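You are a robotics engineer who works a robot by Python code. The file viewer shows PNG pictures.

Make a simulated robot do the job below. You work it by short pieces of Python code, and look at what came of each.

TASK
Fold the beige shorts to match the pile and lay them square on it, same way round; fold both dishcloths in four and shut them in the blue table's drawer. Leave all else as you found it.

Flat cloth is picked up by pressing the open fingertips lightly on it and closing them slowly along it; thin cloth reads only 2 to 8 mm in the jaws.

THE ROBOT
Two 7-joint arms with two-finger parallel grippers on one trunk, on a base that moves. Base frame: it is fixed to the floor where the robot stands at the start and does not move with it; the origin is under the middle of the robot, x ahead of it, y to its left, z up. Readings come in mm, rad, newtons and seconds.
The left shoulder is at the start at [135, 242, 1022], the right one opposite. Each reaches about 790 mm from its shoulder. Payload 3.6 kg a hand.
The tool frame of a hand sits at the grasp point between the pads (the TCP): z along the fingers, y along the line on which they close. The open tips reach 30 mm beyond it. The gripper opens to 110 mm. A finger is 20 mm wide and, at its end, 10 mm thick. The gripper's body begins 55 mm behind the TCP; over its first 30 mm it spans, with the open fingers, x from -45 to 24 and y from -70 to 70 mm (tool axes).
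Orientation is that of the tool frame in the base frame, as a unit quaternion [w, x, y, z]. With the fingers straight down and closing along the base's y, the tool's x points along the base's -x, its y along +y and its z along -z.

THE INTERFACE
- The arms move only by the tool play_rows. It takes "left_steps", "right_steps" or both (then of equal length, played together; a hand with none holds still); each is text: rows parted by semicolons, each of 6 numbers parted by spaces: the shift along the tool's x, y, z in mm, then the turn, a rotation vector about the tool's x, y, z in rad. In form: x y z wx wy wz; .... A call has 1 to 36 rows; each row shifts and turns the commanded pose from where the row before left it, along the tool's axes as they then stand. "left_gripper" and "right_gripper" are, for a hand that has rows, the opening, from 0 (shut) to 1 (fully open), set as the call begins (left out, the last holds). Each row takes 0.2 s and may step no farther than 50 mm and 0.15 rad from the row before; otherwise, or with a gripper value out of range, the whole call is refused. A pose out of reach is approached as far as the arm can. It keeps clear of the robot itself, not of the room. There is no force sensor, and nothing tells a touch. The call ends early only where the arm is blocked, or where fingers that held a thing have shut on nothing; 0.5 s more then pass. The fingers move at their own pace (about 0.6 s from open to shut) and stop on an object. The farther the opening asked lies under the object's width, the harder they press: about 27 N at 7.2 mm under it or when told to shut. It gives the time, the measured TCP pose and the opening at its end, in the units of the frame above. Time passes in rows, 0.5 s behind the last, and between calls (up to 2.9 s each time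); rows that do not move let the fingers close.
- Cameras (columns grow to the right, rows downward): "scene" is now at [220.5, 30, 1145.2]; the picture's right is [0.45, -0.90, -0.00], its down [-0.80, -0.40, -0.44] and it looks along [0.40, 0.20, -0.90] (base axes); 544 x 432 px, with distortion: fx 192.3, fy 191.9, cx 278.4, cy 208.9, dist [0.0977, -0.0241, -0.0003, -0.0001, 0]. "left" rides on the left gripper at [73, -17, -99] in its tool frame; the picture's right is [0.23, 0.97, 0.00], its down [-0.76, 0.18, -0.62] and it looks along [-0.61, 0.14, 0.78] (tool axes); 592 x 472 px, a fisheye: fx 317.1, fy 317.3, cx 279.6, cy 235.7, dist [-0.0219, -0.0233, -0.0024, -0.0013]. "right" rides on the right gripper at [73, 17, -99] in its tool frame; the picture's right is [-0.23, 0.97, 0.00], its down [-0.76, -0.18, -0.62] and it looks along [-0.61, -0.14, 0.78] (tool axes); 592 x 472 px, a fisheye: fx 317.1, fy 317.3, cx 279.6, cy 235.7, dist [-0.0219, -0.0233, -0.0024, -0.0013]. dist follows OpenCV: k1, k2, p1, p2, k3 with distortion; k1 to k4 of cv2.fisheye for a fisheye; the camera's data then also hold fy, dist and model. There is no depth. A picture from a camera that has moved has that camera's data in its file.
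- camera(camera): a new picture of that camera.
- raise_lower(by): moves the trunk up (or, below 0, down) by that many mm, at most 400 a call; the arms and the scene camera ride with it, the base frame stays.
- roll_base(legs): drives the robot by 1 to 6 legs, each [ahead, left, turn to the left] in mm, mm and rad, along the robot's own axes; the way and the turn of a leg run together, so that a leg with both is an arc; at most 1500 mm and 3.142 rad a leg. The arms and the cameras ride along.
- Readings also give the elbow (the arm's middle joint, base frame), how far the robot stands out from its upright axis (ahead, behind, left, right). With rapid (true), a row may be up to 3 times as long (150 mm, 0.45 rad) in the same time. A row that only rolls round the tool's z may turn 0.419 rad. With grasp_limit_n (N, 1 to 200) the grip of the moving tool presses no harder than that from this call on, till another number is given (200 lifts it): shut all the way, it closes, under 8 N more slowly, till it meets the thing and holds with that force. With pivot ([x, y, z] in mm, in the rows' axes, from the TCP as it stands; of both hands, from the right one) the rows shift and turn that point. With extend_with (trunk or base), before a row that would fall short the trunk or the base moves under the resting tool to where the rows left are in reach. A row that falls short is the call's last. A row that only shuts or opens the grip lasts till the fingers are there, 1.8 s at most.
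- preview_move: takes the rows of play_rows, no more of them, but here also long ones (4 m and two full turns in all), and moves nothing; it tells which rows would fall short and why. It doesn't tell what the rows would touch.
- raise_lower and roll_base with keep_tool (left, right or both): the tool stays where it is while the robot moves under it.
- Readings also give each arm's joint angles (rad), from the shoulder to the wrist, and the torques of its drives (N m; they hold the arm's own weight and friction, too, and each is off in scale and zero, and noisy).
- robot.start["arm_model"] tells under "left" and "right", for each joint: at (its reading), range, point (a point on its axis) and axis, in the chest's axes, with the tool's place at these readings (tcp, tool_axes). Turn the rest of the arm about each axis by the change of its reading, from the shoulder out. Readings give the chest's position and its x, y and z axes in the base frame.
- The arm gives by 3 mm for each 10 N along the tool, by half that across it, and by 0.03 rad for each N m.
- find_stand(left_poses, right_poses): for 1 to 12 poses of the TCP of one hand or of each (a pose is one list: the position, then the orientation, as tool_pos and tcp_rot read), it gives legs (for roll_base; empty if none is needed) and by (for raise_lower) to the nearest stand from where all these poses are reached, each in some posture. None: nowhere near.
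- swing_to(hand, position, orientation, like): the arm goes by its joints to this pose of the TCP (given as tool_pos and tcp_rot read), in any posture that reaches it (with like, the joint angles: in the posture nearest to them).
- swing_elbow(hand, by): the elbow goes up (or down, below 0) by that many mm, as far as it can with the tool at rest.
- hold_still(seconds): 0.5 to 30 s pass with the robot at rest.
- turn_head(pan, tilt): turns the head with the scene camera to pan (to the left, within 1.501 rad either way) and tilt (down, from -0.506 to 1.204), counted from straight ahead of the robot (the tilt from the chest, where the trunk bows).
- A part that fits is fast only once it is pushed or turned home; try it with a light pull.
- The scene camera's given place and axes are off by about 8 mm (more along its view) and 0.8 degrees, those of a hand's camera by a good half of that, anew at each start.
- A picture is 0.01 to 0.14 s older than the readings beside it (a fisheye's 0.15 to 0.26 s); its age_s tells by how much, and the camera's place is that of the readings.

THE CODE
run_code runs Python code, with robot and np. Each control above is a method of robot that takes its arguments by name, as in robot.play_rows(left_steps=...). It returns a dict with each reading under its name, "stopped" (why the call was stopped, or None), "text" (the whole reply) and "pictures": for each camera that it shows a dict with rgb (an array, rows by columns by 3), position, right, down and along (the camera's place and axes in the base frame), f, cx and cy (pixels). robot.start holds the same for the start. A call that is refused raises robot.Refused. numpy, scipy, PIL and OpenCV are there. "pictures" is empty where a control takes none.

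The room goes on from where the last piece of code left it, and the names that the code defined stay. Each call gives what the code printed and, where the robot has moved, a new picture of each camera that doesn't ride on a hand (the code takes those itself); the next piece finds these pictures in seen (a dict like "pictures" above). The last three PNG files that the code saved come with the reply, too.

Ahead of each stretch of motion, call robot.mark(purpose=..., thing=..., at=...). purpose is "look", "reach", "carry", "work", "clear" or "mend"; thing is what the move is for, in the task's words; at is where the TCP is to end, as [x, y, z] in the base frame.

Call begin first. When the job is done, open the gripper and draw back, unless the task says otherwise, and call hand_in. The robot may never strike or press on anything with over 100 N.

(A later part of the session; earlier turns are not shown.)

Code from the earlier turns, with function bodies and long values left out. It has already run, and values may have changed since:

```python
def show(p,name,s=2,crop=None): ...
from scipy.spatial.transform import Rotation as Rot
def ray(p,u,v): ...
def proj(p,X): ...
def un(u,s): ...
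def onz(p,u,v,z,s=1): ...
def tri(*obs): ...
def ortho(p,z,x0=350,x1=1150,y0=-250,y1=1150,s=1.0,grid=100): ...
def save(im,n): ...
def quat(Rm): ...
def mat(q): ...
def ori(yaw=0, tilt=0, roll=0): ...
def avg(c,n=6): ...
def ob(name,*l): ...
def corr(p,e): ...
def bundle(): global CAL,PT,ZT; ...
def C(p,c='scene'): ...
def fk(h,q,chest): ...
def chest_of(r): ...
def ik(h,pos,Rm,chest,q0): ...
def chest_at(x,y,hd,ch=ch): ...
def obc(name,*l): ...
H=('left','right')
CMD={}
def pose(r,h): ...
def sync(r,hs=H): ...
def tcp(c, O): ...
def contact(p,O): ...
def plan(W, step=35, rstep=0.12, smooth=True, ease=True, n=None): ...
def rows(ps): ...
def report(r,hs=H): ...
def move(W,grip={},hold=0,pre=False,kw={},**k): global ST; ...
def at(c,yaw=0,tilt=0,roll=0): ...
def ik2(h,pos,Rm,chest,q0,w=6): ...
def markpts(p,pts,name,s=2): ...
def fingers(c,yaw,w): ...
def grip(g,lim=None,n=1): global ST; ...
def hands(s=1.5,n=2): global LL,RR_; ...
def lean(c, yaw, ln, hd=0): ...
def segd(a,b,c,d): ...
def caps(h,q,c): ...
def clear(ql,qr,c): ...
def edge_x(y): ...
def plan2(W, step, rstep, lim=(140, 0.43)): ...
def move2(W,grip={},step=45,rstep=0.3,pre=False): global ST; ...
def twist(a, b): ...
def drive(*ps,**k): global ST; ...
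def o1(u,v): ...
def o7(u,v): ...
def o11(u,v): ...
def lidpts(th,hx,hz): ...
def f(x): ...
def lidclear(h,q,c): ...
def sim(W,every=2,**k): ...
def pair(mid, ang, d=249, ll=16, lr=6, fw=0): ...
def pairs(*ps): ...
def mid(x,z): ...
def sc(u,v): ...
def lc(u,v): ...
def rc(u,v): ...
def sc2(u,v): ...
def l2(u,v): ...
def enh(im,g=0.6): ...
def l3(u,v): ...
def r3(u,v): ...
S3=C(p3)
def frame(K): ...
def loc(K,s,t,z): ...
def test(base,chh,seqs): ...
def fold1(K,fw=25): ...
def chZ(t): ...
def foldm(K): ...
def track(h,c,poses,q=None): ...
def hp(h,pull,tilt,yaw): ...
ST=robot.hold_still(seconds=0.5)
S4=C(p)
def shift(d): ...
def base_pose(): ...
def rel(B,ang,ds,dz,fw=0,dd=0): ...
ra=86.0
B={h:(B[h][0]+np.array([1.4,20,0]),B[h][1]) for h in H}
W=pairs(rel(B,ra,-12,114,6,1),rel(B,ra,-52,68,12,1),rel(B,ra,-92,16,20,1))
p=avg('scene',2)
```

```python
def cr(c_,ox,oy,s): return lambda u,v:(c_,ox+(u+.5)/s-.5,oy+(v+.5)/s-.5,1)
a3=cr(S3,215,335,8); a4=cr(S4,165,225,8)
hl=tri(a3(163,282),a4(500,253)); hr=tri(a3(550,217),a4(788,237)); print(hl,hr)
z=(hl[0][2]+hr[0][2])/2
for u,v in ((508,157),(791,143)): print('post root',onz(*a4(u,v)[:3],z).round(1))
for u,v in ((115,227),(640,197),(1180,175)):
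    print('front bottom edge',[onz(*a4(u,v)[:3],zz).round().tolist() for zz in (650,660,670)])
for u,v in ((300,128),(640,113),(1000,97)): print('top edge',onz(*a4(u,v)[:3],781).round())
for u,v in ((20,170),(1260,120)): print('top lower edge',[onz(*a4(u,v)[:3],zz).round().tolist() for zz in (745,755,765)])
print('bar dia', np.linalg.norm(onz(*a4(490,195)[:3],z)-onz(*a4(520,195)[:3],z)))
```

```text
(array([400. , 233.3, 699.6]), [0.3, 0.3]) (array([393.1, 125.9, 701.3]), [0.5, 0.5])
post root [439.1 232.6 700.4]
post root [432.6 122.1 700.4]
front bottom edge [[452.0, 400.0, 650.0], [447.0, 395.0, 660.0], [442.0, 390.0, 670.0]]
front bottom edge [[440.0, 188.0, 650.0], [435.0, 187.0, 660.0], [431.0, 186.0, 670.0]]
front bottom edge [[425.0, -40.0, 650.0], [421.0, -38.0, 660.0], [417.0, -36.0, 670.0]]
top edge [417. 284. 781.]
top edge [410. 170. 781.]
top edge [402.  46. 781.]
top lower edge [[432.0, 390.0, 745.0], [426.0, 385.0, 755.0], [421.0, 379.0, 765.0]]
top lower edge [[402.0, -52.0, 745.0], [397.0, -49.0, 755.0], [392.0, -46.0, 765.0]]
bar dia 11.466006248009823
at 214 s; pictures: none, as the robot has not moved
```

```python
BAR=np.array([400+3.,177.5,705-2.5])   # in commanded terms (the arm reads 3 less in x, 2.5 more in z)
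DX=np.array([np.cos(-0.061),np.sin(-0.061),0])
def hpose(pull,tilt,back=0,skew=8):
    u=np.array([-DX[1],DX[0],0])
    O=Rot.from_rotvec(-u*np.radians(tilt)).as_matrix()@lean([0,0,0],-93.5,skew,86.5)[1]
    return BAR-pull*DX+(14-back-30)*O[:,2],O
r1=rel(B,ra,-96,19,20,1); r2=rel(B,ra,-116,28,18,1); r3=rel(B,ra,-128,62,20,3)
W={'left':[r2['left'],r3['left'],lean([490,345,875],232,6,0),lean([515,300,875],198,2,0),lean([520,275,868],176,0,0)],
   'right':[r2['right'],r3['right'],(np.array([395,170,850.]),hpose(0,25)[1]),hpose(8,31,115),hpose(0,33,62)]}
sim(W,every=2,step=32,rstep=0.14); move(W,step=32,rstep=0.14,pre=True)
c=chest_of(ST)
print(track('right',c,[hpose(0,33,62),hpose(0,33),hpose(80,25),hpose(160,12),hpose(230,4)]))
```

```text
0 [[497.0, 383.0, 793.0], [482.0, 161.0, 796.0]] lid (607, 'body') arms (68, 'wrist', 'cam') {'left': np.float64(0.3), 'right': np.float64(0.1)} [ 274.  599. 1096.]
2 [[467.0, 386.0, 815.0], [454.0, 162.0, 819.0]] lid (630, 'body') arms (68, 'wrist', 'cam') {'left': np.float64(0.3), 'right': np.float64(0.1)} [ 259.  612. 1106.]
4 [[463.0, 382.0, 853.0], [437.0, 164.0, 840.0]] lid (626, 'body') arms (71, 'wrist', 'cam') {'left': np.float64(0.2), 'right': np.float64(0.1)} [ 253.  617. 1124.]
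6 [[477.0, 363.0, 870.0], [423.0, 170.0, 832.0]] lid (605, 'body') arms (74, 'body', 'cam') {'left': np.float64(0.1), 'right': np.float64(0.1)} [ 276.  599. 1135.]
8 [[491.0, 343.0, 875.0], [405.0, 173.0, 822.0]] lid (584, 'cam') arms (89, 'body', 'cam') {'left': np.float64(0.0), 'right': np.float64(0.2)} [ 302.  575. 1139.]
10 [[504.0, 323.0, 875.0], [370.0, 170.0, 809.0]] lid (551, 'cam') arms (127, 'body', 'cam') {'left': np.float64(0.0), 'right': np.float64(0.3)} [ 320.  555. 1140.]
12 [[514.0, 303.0, 875.0], [343.0, 167.0, 792.0]] lid (525, 'cam') arms (167, 'body', 'cam') {'left': np.float64(0.0), 'right': np.float64(0.4)} [ 335.  533. 1141.]
14 [[519.0, 285.0, 872.0], [355.0, 169.0, 765.0]] lid (513, 'cam') arms (159, 'body', 'body') {'left': np.float64(0.0), 'right': np.float64(0.5)} [ 346.  516. 1140.]
16 [[520.0, 275.0, 868.0], [377.0, 172.0, 742.0]] lid (511, 'cam') arms (146, 'body', 'body') {'left': np.float64(0.0), 'right': np.float64(0.5)} [ 352.  505. 1138.]
16 rows: right hand would fall short: row 12 (row 12: the arm would meet the robot's body; short by 5.0 mm and 0.0 rad; another posture of the arm reaches the last pose; with extend_with the robot looks for a place from which the rows are in reach)
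([(0.5, 0.05), (0.6, 0.02), (0.5, 0.05), (0.4, 0.15), (0.4, 0.16)], array([ 1.42 , -0.218, -2.167,  1.987, -2.702,  1.473,  0.447]))
at 214 s; pictures: scene
```

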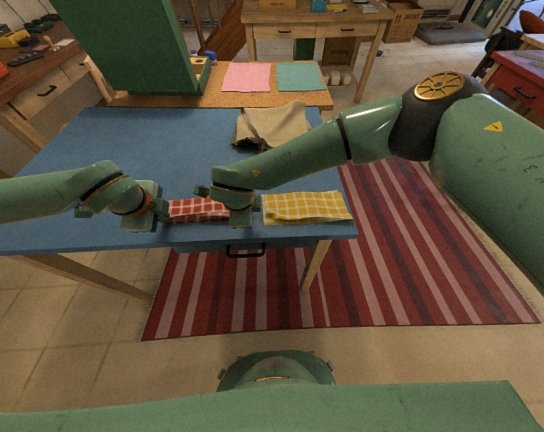

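```python
def prev(h,ps): 
    return robot.preview_move(**{h+'_steps':'; '.join(rows([CMD[h]]+ps))})['text']
def hpose(pull,tilt,back=0,skew=8,yaw=-93.5,dy=0,bar=None):
    u=np.array([-DX[1],DX[0],0])
    O=Rot.from_rotvec(-u*np.radians(tilt)).as_matrix()@lean([0,0,0],yaw,skew,86.5)[1]
    return (BAR if bar is None else bar)-pull*DX+dy*u+(14-back-30)*O[:,2],O
for sk in (20,35,50):
    ps=[r2['right'],r3['right'],hpose(0,28,130,sk*.6,dy=-15),hpose(0,33,62,sk,dy=-15),hpose(0,33,0,sk,dy=-15)]+[hpose(d,t,0,sk,dy=-15) for d,t in ((40,28),(80,20),(120,12),(160,6),(200,2),(230,0))]
    print('R',sk,track('right',c,ps)[0]); print('   ',prev('right',ps))
for sk in (0,-20,-35,-50):
    ps=[r2['left'],r3['left'],lean([440,340,880],200,10,0),lean([400,290,870],140,10,0),hpose(0,28,130,sk*.6,86.5,15),hpose(0,33,62,sk,86.5,15),hpose(0,33,0,sk,86.5,15)]+[hpose(d,t,0,sk,86.5,15) for d,t in ((40,28),(80,20),(120,12),(160,6),(200,2),(230,0))]
    print('L',sk,track('left',c,ps)[0]); print('   ',prev('left',ps))
```

```text
R 20 [(0.1, 0.37), (0.1, 0.38), (0.5, 0.14), (21.7, 0.02), (19.7, 0.02), (16.1, 0.02), (8.0, 0.02), (1.1, 0.02), (0.6, 0.04), (0.6, 0.03), (1.0, 0.02)]
    right hand would fall short: row 4, 5, 6, 7, 10, 11 (row 4: joint 5 at its end (1 is at the shoulder); short by 35.0 mm and 0.087 rad; the last pose is in reach with the trunk moved by 50.0 mm; with extend_with the robot looks for a place from which the rows are in reach)
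R 35 [(0.1, 0.37), (0.1, 0.38), (12.6, 0.02), (36.9, 0.02), (32.6, 0.02), (34.6, 0.02), (27.8, 0.02), (20.0, 0.02), (17.7, 0.02), (21.2, 0.02), (26.7, 0.02)]
    right hand would fall short: row 3, 4, 5, 6, 7, 8, 9, 10, 11 (row 3: joint 5 at its end (1 is at the shoulder); short by 14.0 mm and 0.035 rad; the last pose is in reach with the trunk moved by 50.0 mm; with extend_with the robot looks for a place from which the rows are in reach)
R 50 [(0.1, 0.37), (0.1, 0.38), (28.8, 0.02), (0.4, 0.2), (0.4, 0.2), (0.5, 0.12), (0.6, 0.1), (0.6, 0.09), (0.6, 0.07), (0.8, 0.02), (5.3, 0.02)]
    right hand would fall short: row 3, 4, 5, 6, 7, 8, 9, 10, 11 (row 3: joint 5 at its end (1 is at the shoulder); short by 37.0 mm and 0.14 rad; another posture of the arm reaches the last pose; with extend_with the robot looks for a place from which the rows are in reach)
L 0 [(0.2, 0.31), (0.3, 0.29), (0.1, 0.32), (0.2, 0.2), (0.9, 0.07), (13.4, 0.02), (18.6, 0.02), (14.1, 0.02), (2.7, 0.02), (0.7, 0.03), (0.6, 0.07), (0.7, 0.07), (0.8, 0.04)]
    left hand would fall short: row 5, 6, 7, 8, 9, 10, 11, 12, 13 (row 5: the arm would meet the other arm; short by 102.0 mm and 0.768 rad; the last pose is in reach with the trunk moved by 50.0 mm; with extend_with the robot looks for a place from which the rows are in reach)
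L -20 [(0.2, 0.31), (0.3, 0.29), (0.1, 0.32), (0.2, 0.2), (21.2, 0.02), (39.1, 0.02), (37.9, 0.02), (37.3, 0.02), (27.6, 0.02), (17.4, 0.02), (13.8, 0.02), (17.0, 0.02), (22.8, 0.02)]
    left hand would fall short: row 5, 6, 7, 8, 9, 10, 11, 12, 13 (row 5: the arm would meet the other arm; short by 77.0 mm and 0.733 rad; another posture of the arm reaches the last pose; with extend_with the robot looks for a place from which the rows are in reach)
L -35 [(0.2, 0.31), (0.3, 0.29), (0.1, 0.32), (0.2, 0.2), (17.3, 0.02), (0.5, 0.15), (0.5, 0.1), (0.6, 0.07), (0.6, 0.08), (0.5, 0.12), (0.6, 0.13), (0.7, 0.09), (0.8, 0.04)]
    left hand would fall short: row 5, 6, 7, 8, 9, 10, 11, 12, 13 (row 5: joint 4 at its end (1 is at the shoulder); short by 45.0 mm and 0.489 rad; another posture of the arm reaches the last pose; with extend_with the robot looks for a place from which the rows are in reach)
L -50 [(0.2, 0.31), (0.3, 0.29), (0.1, 0.32), (0.2, 0.2), (0.8, 0.07), (0.0, 0.51), (0.1, 0.66), (0.1, 0.56), (0.1, 0.47), (0.1, 0.41), (0.1, 0.34), (0.2, 0.29), (0.2, 0.25)]
    every row is in reach
at 214 s; pictures: scene
```

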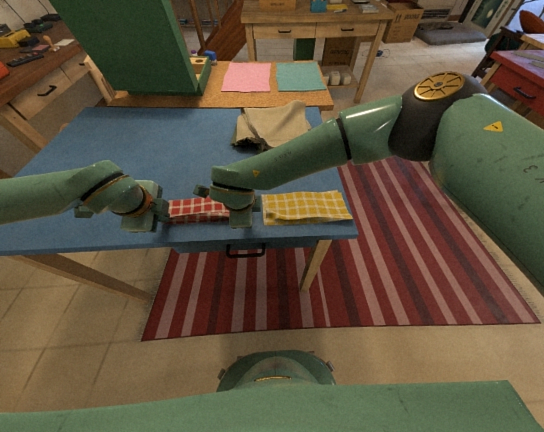

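```python
def tp(x,z,tilt,sk,y=165):
    O=hpose(0,tilt,0,sk)[1]; return np.array([x,y,z])-30*O[:,2],O
for sk in (-12,0,8):
  for t0 in (28,33):
    ps=[r2['right'],r3['right'],tp(395,835,20,sk/2),tp(368,785,22,sk),hpose(0,t0-4,50,sk,dy=-15),hpose(0,t0,0,sk,dy=-15)]+[hpose(d,t,0,sk,dy=-15) for d,t in ((40,t0-8),(80,t0-16),(120,5),(160,0),(200,-4),(230,-6))]
    print('R',sk,t0,track('right',c,ps)[0]); print('   ',prev('right',ps))
```

```text
R -12 28 [(0.1, 0.37), (0.1, 0.38), (0.1, 0.26), (0.2, 0.15), (0.3, 0.12), (0.3, 0.12), (0.3, 0.14), (0.2, 0.17), (0.2, 0.18), (0.2, 0.18), (0.2, 0.17), (0.2, 0.16)]
    every row is in reach
R -12 33 [(0.1, 0.37), (0.1, 0.38), (0.1, 0.26), (0.2, 0.15), (0.4, 0.09), (0.4, 0.09), (0.4, 0.11), (0.3, 0.14), (0.2, 0.18), (0.2, 0.18), (0.2, 0.17), (0.2, 0.16)]
    every row is in reach
R 0 28 [(0.1, 0.37), (0.1, 0.38), (0.1, 0.32), (0.2, 0.26), (0.2, 0.24), (0.3, 0.17), (0.3, 0.24), (0.2, 0.27), (0.2, 0.29), (0.2, 0.29), (0.2, 0.27), (0.2, 0.26)]
    right hand would fall short: row 12 (row 12: the arm would meet the robot's body; short by 27.0 mm and 0.035 rad; the last pose is in reach with the trunk moved by 50.0 mm; with extend_with the robot looks for a place from which the rows are in reach)
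R 0 33 [(0.1, 0.37), (0.1, 0.38), (0.1, 0.32), (0.2, 0.26), (0.3, 0.19), (0.5, 0.09), (0.3, 0.17), (0.3, 0.23), (0.2, 0.29), (0.2, 0.29), (0.2, 0.27), (0.2, 0.26)]
    right hand would fall short: row 12 (row 12: the arm would meet the robot's body; short by 27.0 mm and 0.035 rad; the last pose is in reach with the trunk moved by 50.0 mm; with extend_with the robot looks for a place from which the rows are in reach)
R 8 28 [(0.1, 0.37), (0.1, 0.38), (0.1, 0.36), (0.2, 0.33), (0.3, 0.21), (0.5, 0.09), (0.3, 0.19), (0.2, 0.29), (0.2, 0.35), (0.2, 0.36), (0.2, 0.34), (0.2, 0.32)]
    right hand would fall short: row 11, 12 (row 11: the arm would meet the robot's body; short by 6.0 mm and 0.017 rad; the last pose is in reach with the trunk moved by 50.0 mm; with extend_with the robot looks for a place from which the rows are in reach)
R 8 33 [(0.1, 0.37), (0.1, 0.38), (0.1, 0.36), (0.2, 0.33), (0.5, 0.1), (0.7, 0.02), (0.5, 0.09), (0.4, 0.18), (0.2, 0.35), (0.2, 0.36), (0.2, 0.34), (0.2, 0.32)]
    right hand would fall short: row 11, 12 (row 11: the arm would meet the robot's body; short by 6.0 mm and 0.017 rad; the last pose is in reach with the trunk moved by 50.0 mm; with extend_with the robot looks for a place from which the rows are in reach)
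at 214 s; pictures: scene
```

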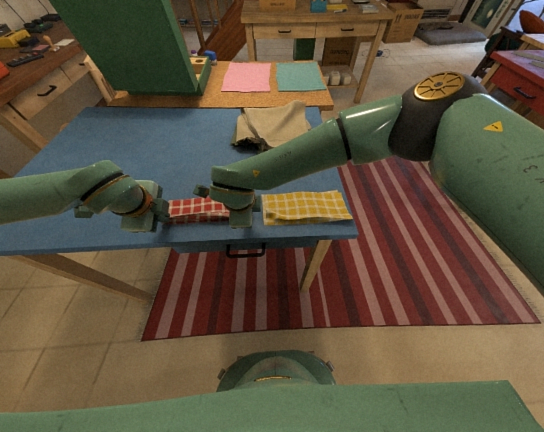

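```python
SK=-6
W={'left':[r2['left'],r3['left'],lean([490,345,875],232,6,0),lean([512,305,878],200,2,0),lean([520,278,872],176,0,0)],
   'right':[r2['right'],r3['right'],tp(398,838,20,SK/2,166),tp(368,790,23,SK,170),hpose(0,29,52,SK,dy=-8)]}
robot.mark(purpose='clear',thing='red dishcloth',at=[450,165,860])
move(pairs(r1),grip={'left':26,'right':26},step=5,ease=False,hold=1)
sim(W,every=3,step=30,rstep=0.14); 
pl=plan(W,step=30,rstep=0.14)
t=robot.preview_move(**{h+'_steps':'; '.join(rows(pl[h])) for h in pl})['text']; print(t)
if 'every row' in t:
    robot.mark(purpose='reach',thing="blue table's drawer",at=[390,170,715])
    move(W,grip={'left':44,'right':36},step=30,rstep=0.14)
    LL=avg('left',2); RR_=avg('right',3); show(LL,'l.png',1.6); show(RR_,'r.png',2); p=avg('scene',3); show(p,'s.png',5,(130,140,380,290))
```

```text
left tcp [479.3 382.6 827.2] tip [489.2 374.6 798.3] err [-3.3  1.1  3.1] rot err 0.004 open 25.7 q [ 1.61  1.05 -1.78  2.07 -2.61  1.46  2.32] tau [12.3  1.6  7.1  1.4 -0.3 -0.2 -0.1]
right tcp [465.5 160.2 829.4] tip [475.4 154.1 801. ] err [-2.5 -0.4  2.7] rot err 0.003 open 25.4 q [ 1.84 -0.04 -2.01  1.58 -2.27  1.34 -0.18] tau [13.7  0.7  6.8 -1.6 -0.1 -0.2 -0.1]
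0 [[493.0, 383.0, 796.0], [478.0, 161.0, 798.0]] lid (610, 'body') arms (68, 'wrist', 'cam') {'left': np.float64(0.3), 'right': np.float64(0.1)} [ 272.  601. 1097.]
3 [[461.0, 386.0, 842.0], [444.0, 162.0, 841.0]] lid (633, 'body') arms (70, 'wrist', 'cam') {'left': np.float64(0.3), 'right': np.float64(0.1)} [ 249.  619. 1117.]
6 [[478.0, 363.0, 869.0], [414.0, 164.0, 840.0]] lid (604, 'body') arms (64, 'body', 'cam') {'left': np.float64(0.1), 'right': np.float64(0.1)} [ 276.  599. 1134.]
9 [[497.0, 334.0, 876.0], [387.0, 167.0, 831.0]] lid (567, 'cam') arms (78, 'body', 'cam') {'left': np.float64(0.0), 'right': np.float64(0.1)} [ 310.  566. 1141.]
12 [[512.0, 305.0, 878.0], [368.0, 170.0, 791.0]] lid (526, 'cam') arms (116, 'body', 'cam') {'left': np.float64(0.0), 'right': np.float64(0.2)} [ 334.  535. 1143.]
15 [[519.0, 282.0, 873.0], [380.0, 174.0, 744.0]] lid (510, 'cam') arms (129, 'body', 'body') {'left': np.float64(0.0), 'right': np.float64(0.3)} [ 349.  511. 1141.]
16 [[520.0, 278.0, 872.0], [384.0, 175.0, 736.0]] lid (510, 'cam') arms (130, 'body', 'body') {'left': np.float64(0.0), 'right': np.float64(0.3)} [ 351.  508. 1140.]
every row is in reach
left tcp [515.8 278.7 904.8] tip [516.1 278.7 874.8] err [-4.2  0.7  2.8] rot err 0.007 open 43.7 q [ 1.91  0.65 -1.84  1.66 -1.98  1.64  0.48] tau [16.3  0.3  7.7 -0.3 -0.  -0.   0. ]
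right tcp [366.7 178.2 764.7] tip [382.1 184.  737.7] err [-3.5 -0.4  3.1] rot err 0.003 open 36.5 q [ 1.78 -0.34 -2.22  1.69 -2.5   1.54  0.25] tau [10.9  0.5  5.8 -1.6 -0.2 -0.1 -0. ]
at 218 s; pictures: scene, l.png, r.png, s.png
```

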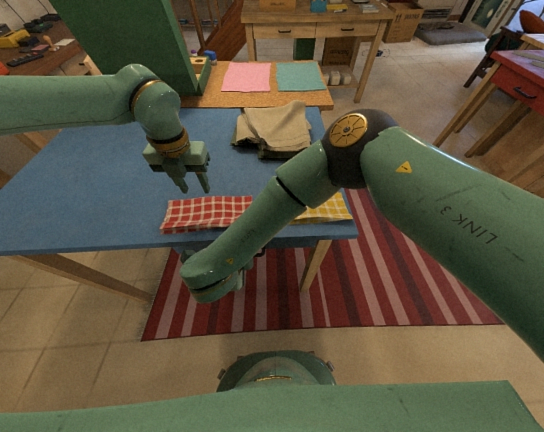

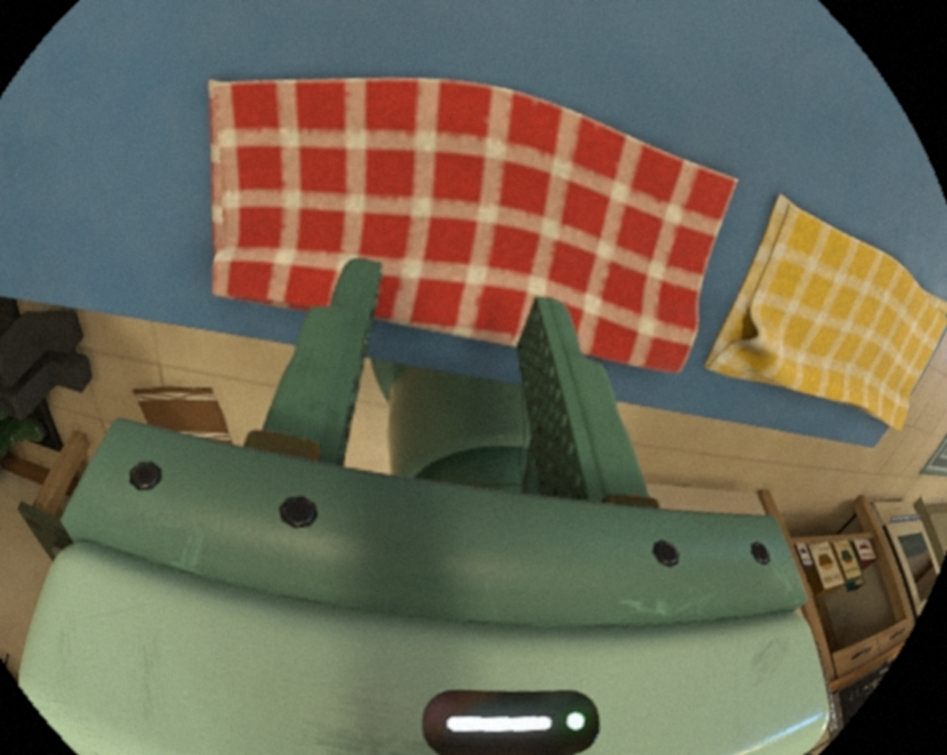

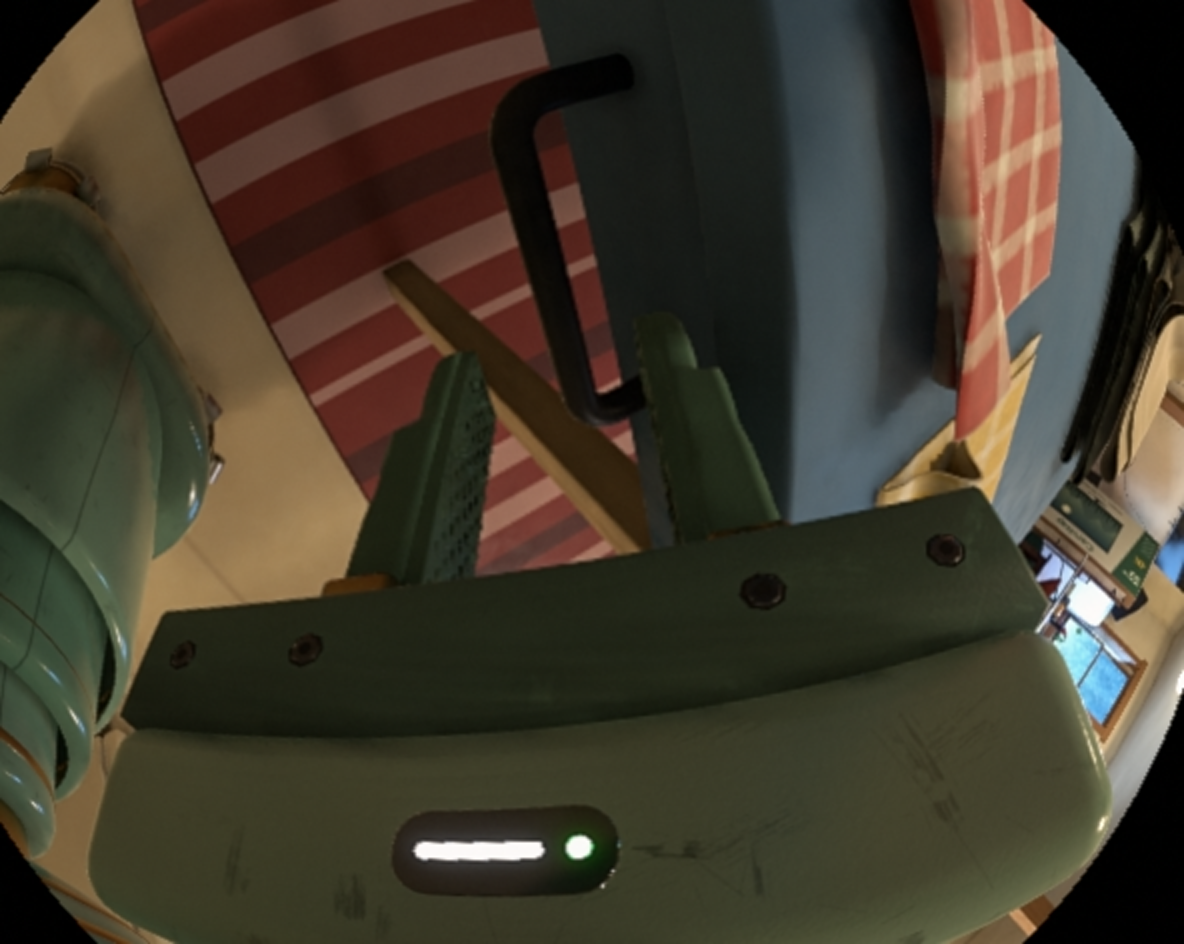

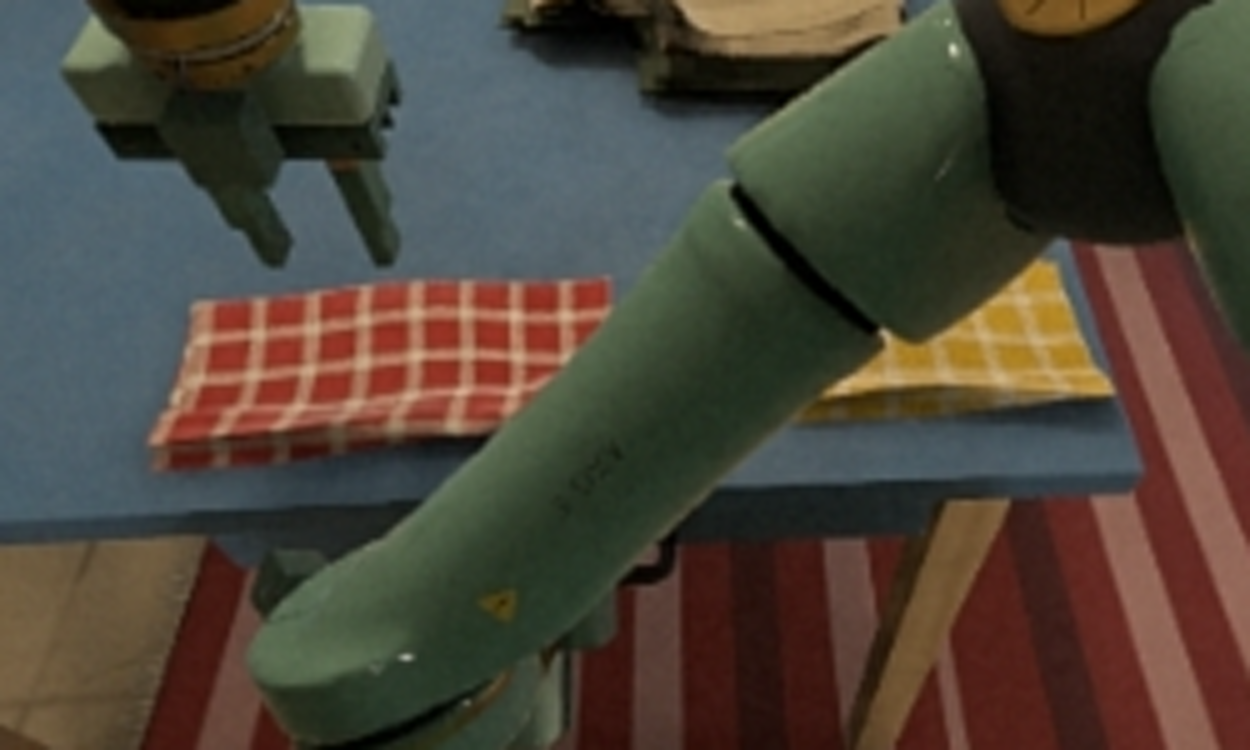

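```python
R6=C(RR_,'right'); L6=C(LL,'left')
hl=tri((R6,505,98,2),a4(500,253)); hr=tri((R6,585,416,2),a4(788,237)); rt=tri((R6,628,70,2),a4(508,157)); print(hl,hr,rt)
def onx(c_,u,v,s,d):
    # on the vertical plane parallel to the table front, d = x at y=180
    o,r=ray(c_,(u+.5)/s-.5,(v+.5)/s-.5); return (o+r*((np.array([d,180,0])-o)@DX)/(r@DX)).round(1)
for n,u,v in (('front bottom',560,100),('front bottom',600,290),('seam',680,100),('seam',710,300)): print(n,onx(R6,u,v,2,437))
print('top edge',onz(R6,785,100,785,2).round(1),onz(R6,797,350,785,2).round(1))
print('bar',onz(R6,520,190,704,2).round(1),onz(R6,553,300,704,2).round(1))
P_,O=pose(ST,'right'); 
for b in (hl[0],hr[0]): print(O.T@(b-P_))
markpts(R6,[[403,231,704],[396.5,124,704],[400,177.5,705]],'r.png',2)
```

```text
(array([404.1, 233.5, 701.5]), [4.5, 4.5]) (array([397.2, 125.3, 700.8]), [3.5, 3.5]) (array([435.6, 230.8, 713.9]), [3.2, 3.2])
front bottom [439.4 219.5 671.7]
front bottom [434.8 144.6 668.5]
seam [439.7 224.  732.1]
seam [436.1 165.6 733. ]
top edge [420.  235.8 785. ] [416.9 185.5 785. ]
bar [403.4 207.8 704. ] [402.  172.2 704. ]
[64.754 -1.053 65.245]
[-43.006  -1.404  77.204]
at 218 s; pictures: r.png
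```

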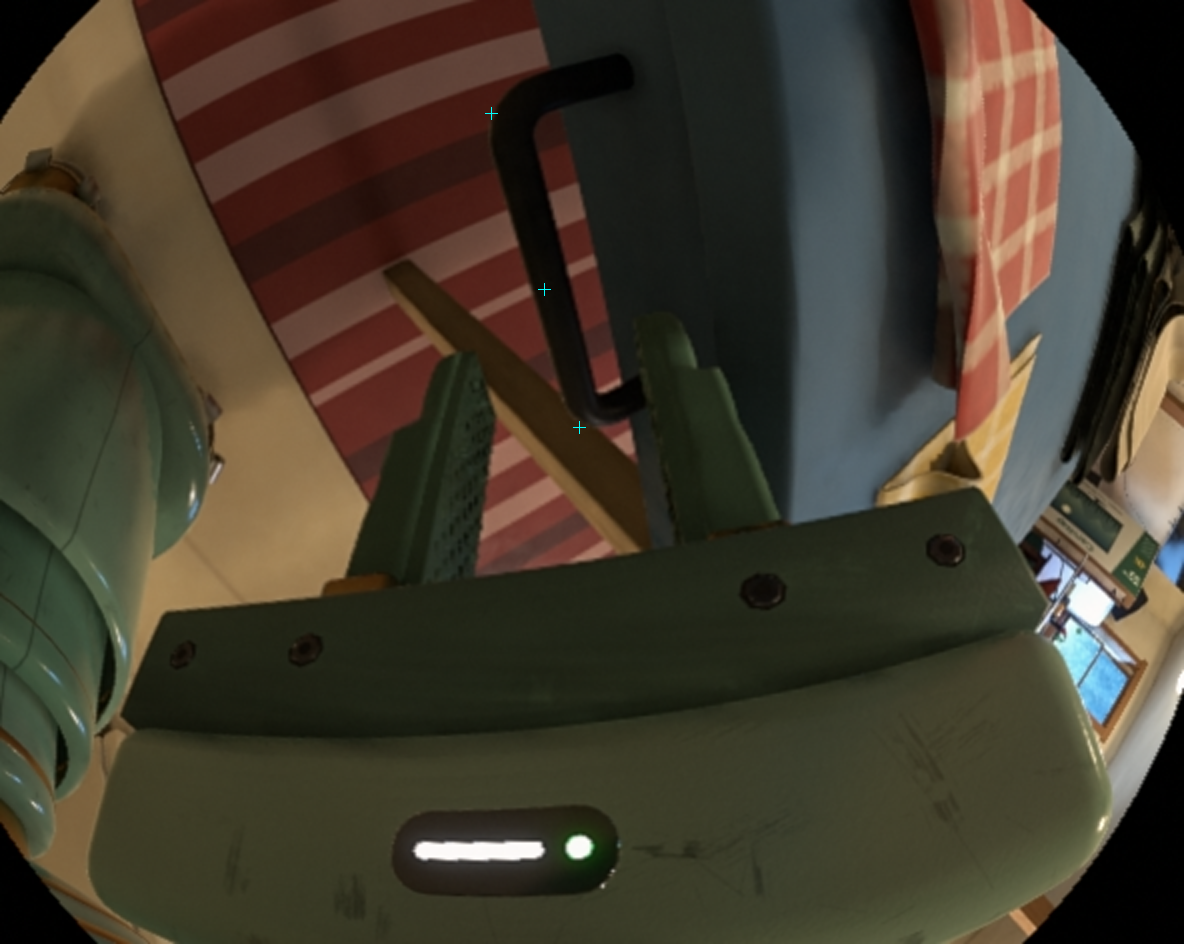

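```python
BAR=np.array([404.5,177.5,701.5])
move({'right':[hpose(0,31,0,SK,dy=-8)]},step=20)
grip({'right':0},lim=15)
RR_=avg('right',2); show(RR_,'r.png',1.6)
```

```text
right tcp [392.9 171.  717.5] tip [409.1 176.8 691. ] err [-3.  -0.7  2.4] rot err 0.003 open 36.5 q [ 1.63 -0.31 -2.29  1.53 -2.63  1.5   0.2 ] tau [11.4 -1.   5.6 -0.8 -0.3 -0.1  0. ]
right tcp [391.1 171.4 716.4] tip [407.1 177.1 689.7] err [-4.8 -0.3  1.3] rot err 0.012 open 11.9 q [ 1.63 -0.31 -2.29  1.53 -2.62  1.5   0.2 ] tau [14.7 -0.7  6.3 -2.8 -1.2  0.2  0.1]
dt 2.0
at 221 s; pictures: scene, r.png
```

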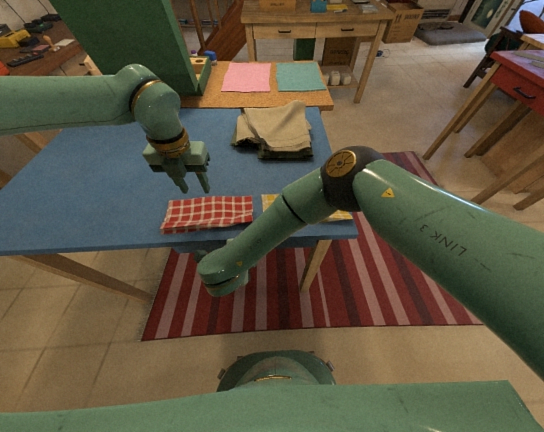

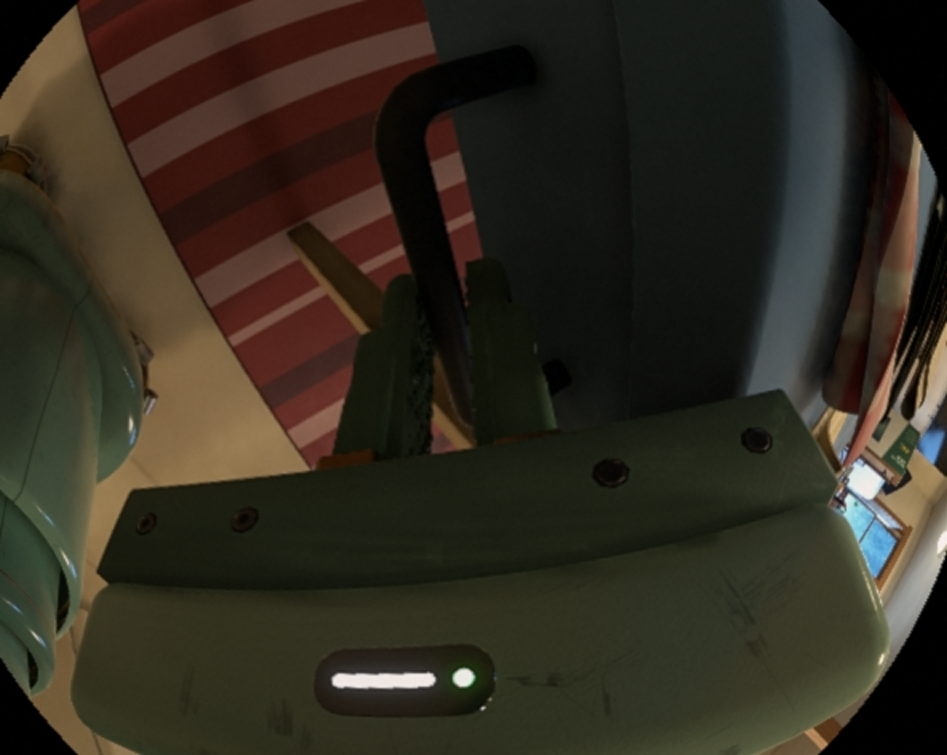

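```python
robot.mark(purpose='work',thing="blue table's drawer",at=[195,182,718])
move({'right':[hpose(10,30,0,SK,dy=-8)]},step=6,ease=False)
e=pose(ST,'right')[0]-CMD['right'][0]
if e[0]<0.5:
    W={'right':[hpose(45,25,0,SK,dy=-8),hpose(90,17,0,SK,dy=-8),hpose(150,7,0,SK,dy=-8)]}
    move(W,step=20)
p=avg('scene',3); show(p,'s.png',4,(110,140,400,360)); RR_=avg('right',2); LL=avg('left',2); show(RR_,'r.png',1.6)
```

```text
right tcp [384.2 171.7 716.4] tip [400.1 177.5 689.7] err [-2.  -0.6  1.1] rot err 0.007 open 11.9 q [ 1.63 -0.32 -2.29  1.55 -2.62  1.51  0.21] tau [11.8 -1.1  6.  -0.3  0.4  0.3 -0.1]
right tcp [249.8 179.6 719.9] tip [254.  186.  689.2] err [-2.7 -0.8  2.6] rot err 0.009 open 11.9 q [ 1.55 -0.28 -2.15  1.75 -2.4   1.53  0.18] tau [ 7.8 -3.3  7.6  0.6  0.6 -0.2  0. ]
at 224 s; pictures: scene, s.png, r.png
```

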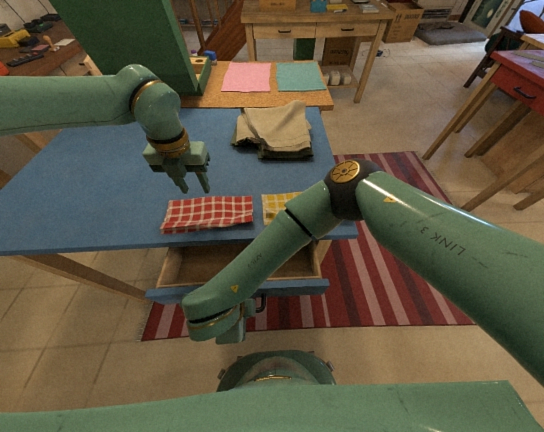

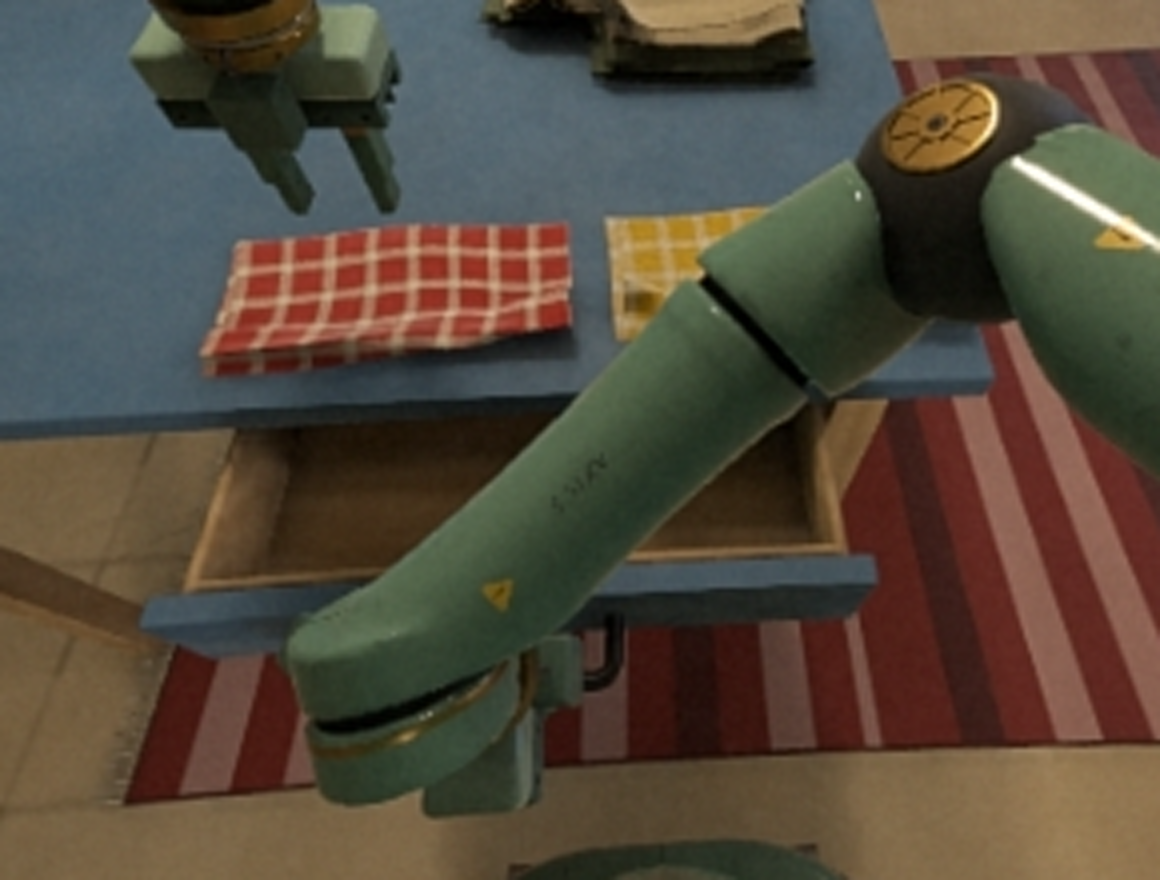

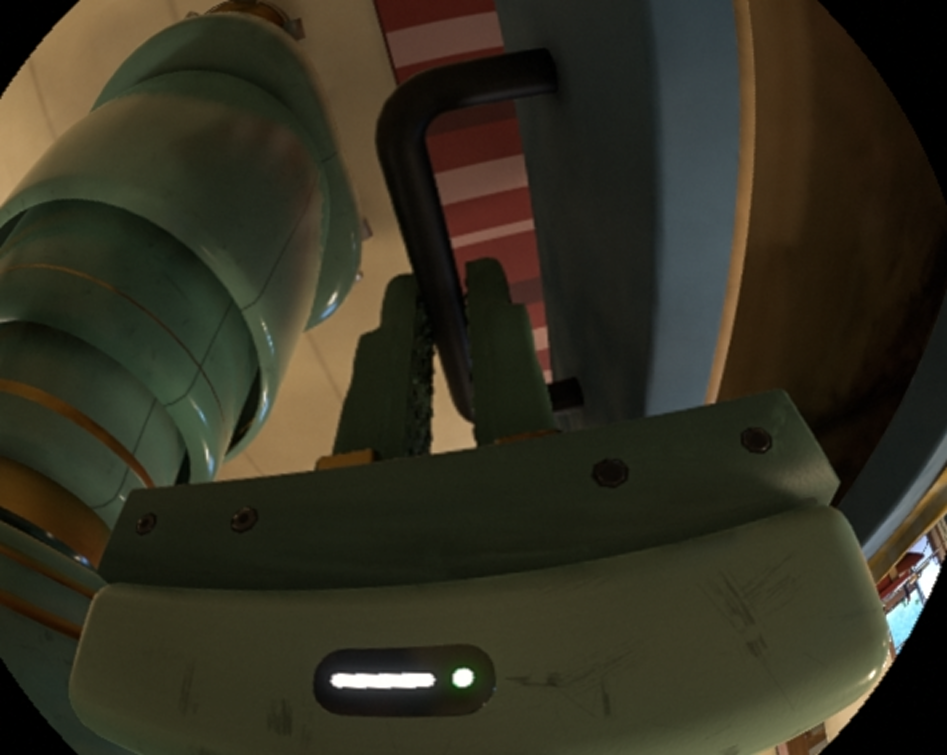

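```python
W={'right':[hpose(190,3,0,-8,dy=-8),hpose(226,0,0,-9,dy=-8)]}
move(W,step=12,pre=True)
move(W,step=12)
p=avg('scene',3); show(p,'s.png',4,(110,140,400,380)); RR_=avg('right',2); show(RR_,'r.png',1.6)
```

```text
8 rows: right hand would fall short: row 5, 6, 7, 8 (row 5: the arm would meet the robot's body; short by 6.0 mm and 0.017 rad; the last pose is in reach with the trunk moved by 50.0 mm; with extend_with the robot looks for a place from which the rows are in reach)
right tcp [207.2 182.7 719.7] tip [209.1 188.2 688.6] err [28.6 -3.1  2.4] rot err 0.053 open 11.9 q [ 1.51 -0.33 -2.14  1.77 -2.36  1.56  0.21] tau [ 7.8 -3.1  7.2  0.8  0.6 -0.1  0.2]
at 225 s; pictures: scene, s.png, r.png
```

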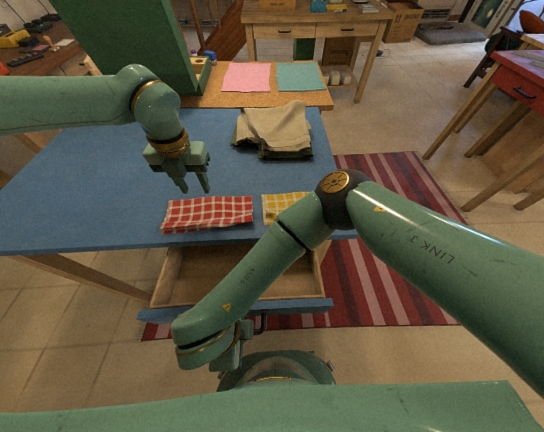

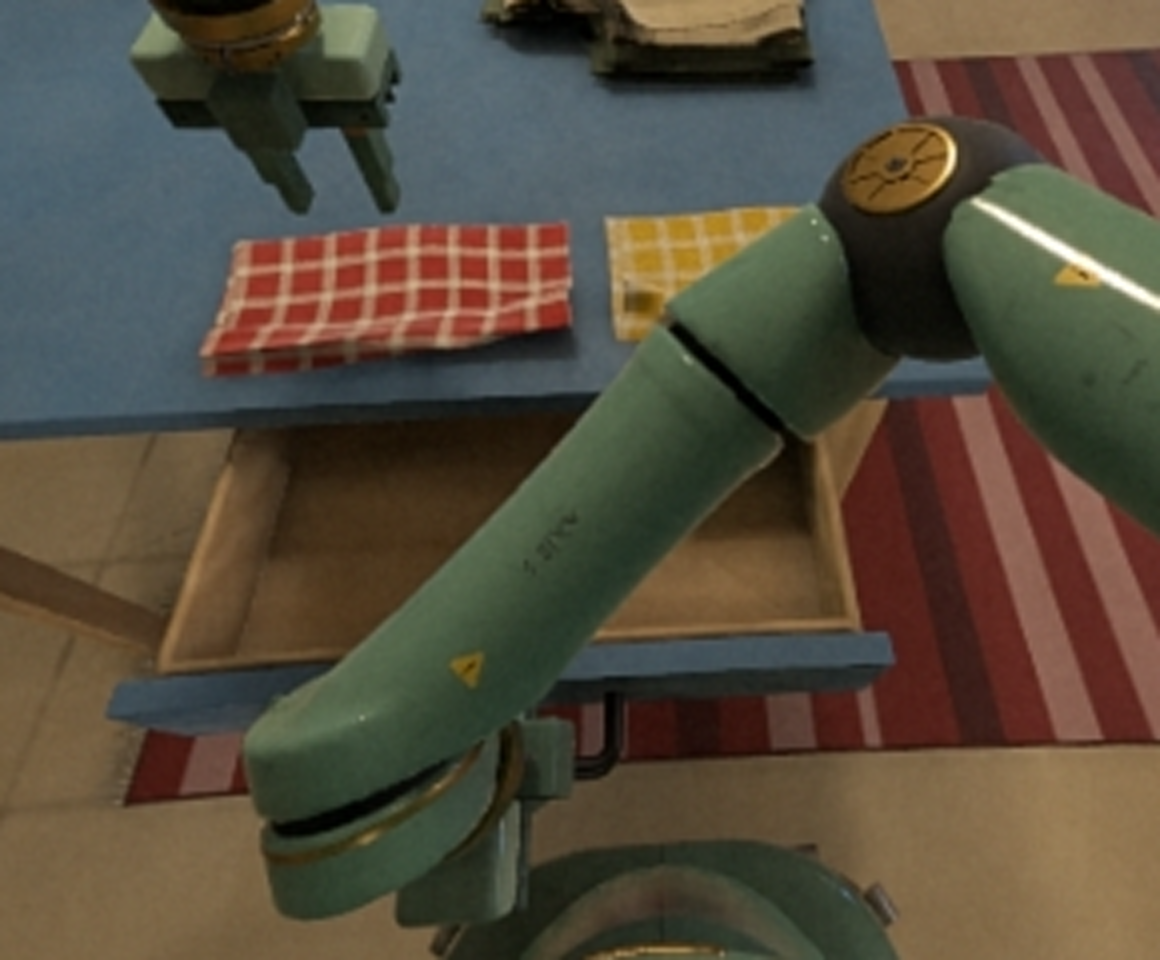

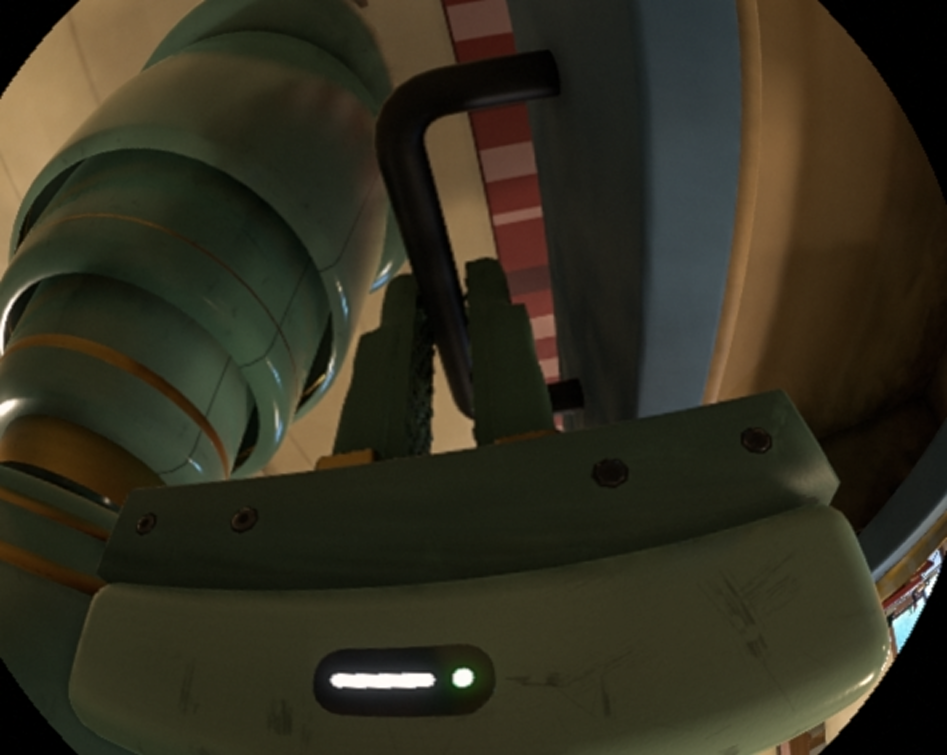

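```python
print(ST['text'][:600])
sync(ST,['right']); P_,O=CMD['right']
barnow=P_+16*O[:,2]; print(barnow)
BAR2=barnow+194*DX+8*np.array([-DX[1],DX[0],0])
for t,sk in ((-4,-12),(-6,-12),(-8,-14),(-10,-14)):
    W={'right':[hpose(210,(3+t)/2,0,(sk-8)/2,dy=-8,bar=BAR2),hpose(226,t,0,sk,dy=-8,bar=BAR2)]}
    move(W,step=10,pre=True)
```

```text
time_s: 225.4
left_tool_pos: [516.0, 278.8, 904.7]
left_tcp_rot: [0.0, 0.999, -0.037, -0.001]
left_opening: 43.7
left_joint angles: [1.908, 0.649, -1.84, 1.665, -1.977, 1.642, 0.482]
left_joint torques: [16.34, -0.07, 7.57, -0.4, -0.04, -0.05, -0.03]
left_elbow: [349.2, 508.8, 1150.0]
right_tool_pos: [207.2, 182.7, 719.7]
right_tcp_rot: [0.068, 0.726, 0.683, -0.035]
right_opening: 11.9
right_joint angles: [1.506, -0.326, -2.145, 1.77, -2.356, 1.564, 0.206]
right_joint torques: [7.84, -3.1, 7.21, 0.85, 0.62, -0.14, 0.17]
right_elbow: [329.1, -17.1, 1031.1]
right hand out of reach, approached as
[207.873 180.354 703.887]
4 rows: every row is in reach
4 rows: every row is in reach
4 rows: every row is in reach
4 rows: every row is in reach
at 225 s; pictures: scene
```

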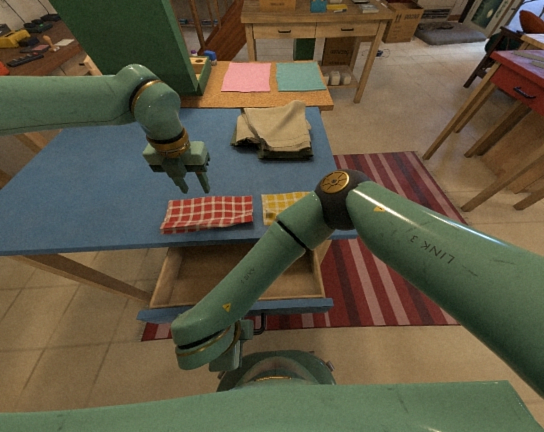

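```python
print(ST['text'][560:1100])
W={'right':[hpose(210,-1,0,-10,dy=-8,bar=BAR2),hpose(226,-5,0,-12,dy=-8,bar=BAR2)]}
move(W,step=10); print('out of reach' in ST['text'])
p=avg('scene',3); show(p,'s.png',4,(110,140,400,380)); RR_=avg('right',2); show(RR_,'r.png',1.6)
```

```text
]
right hand out of reach, approached as far as the arm can: row 5 (row 5: the arm would meet the robot's body; short by 6.0 mm and 0.017 rad)
right joints allow a turn about the tool's z of: [3.142, -3.316]
trunk travel left (down, up): [-240.0, 523.0]
robot x, y, heading: [-29.2, 124.2, -0.051]
stands out: [640.0, 300.0, 480.0, 310.0]
chest position: [44.4, 117.6, 1127.1]
chest axes: [[0.9769, -0.0534, -0.207], [0.0546, 0.9985, -0.0001], [0.2067, -0.0112, 0.9783]]
head pan, tilt: [-0.051, 0.949]
right tcp [177.3 185.9 719.5] tip [174.7 189.6 688.2] err [-0.2  0.4  0. ] rot err 0.005 open 11.9 q [ 1.4  -0.32 -2.09  1.72 -2.3   1.66  0.07] tau [ 6.6 -3.7  6.9  1.2  1.3  0.3  0.1]
False
at 227 s; pictures: scene, s.png, r.png
```

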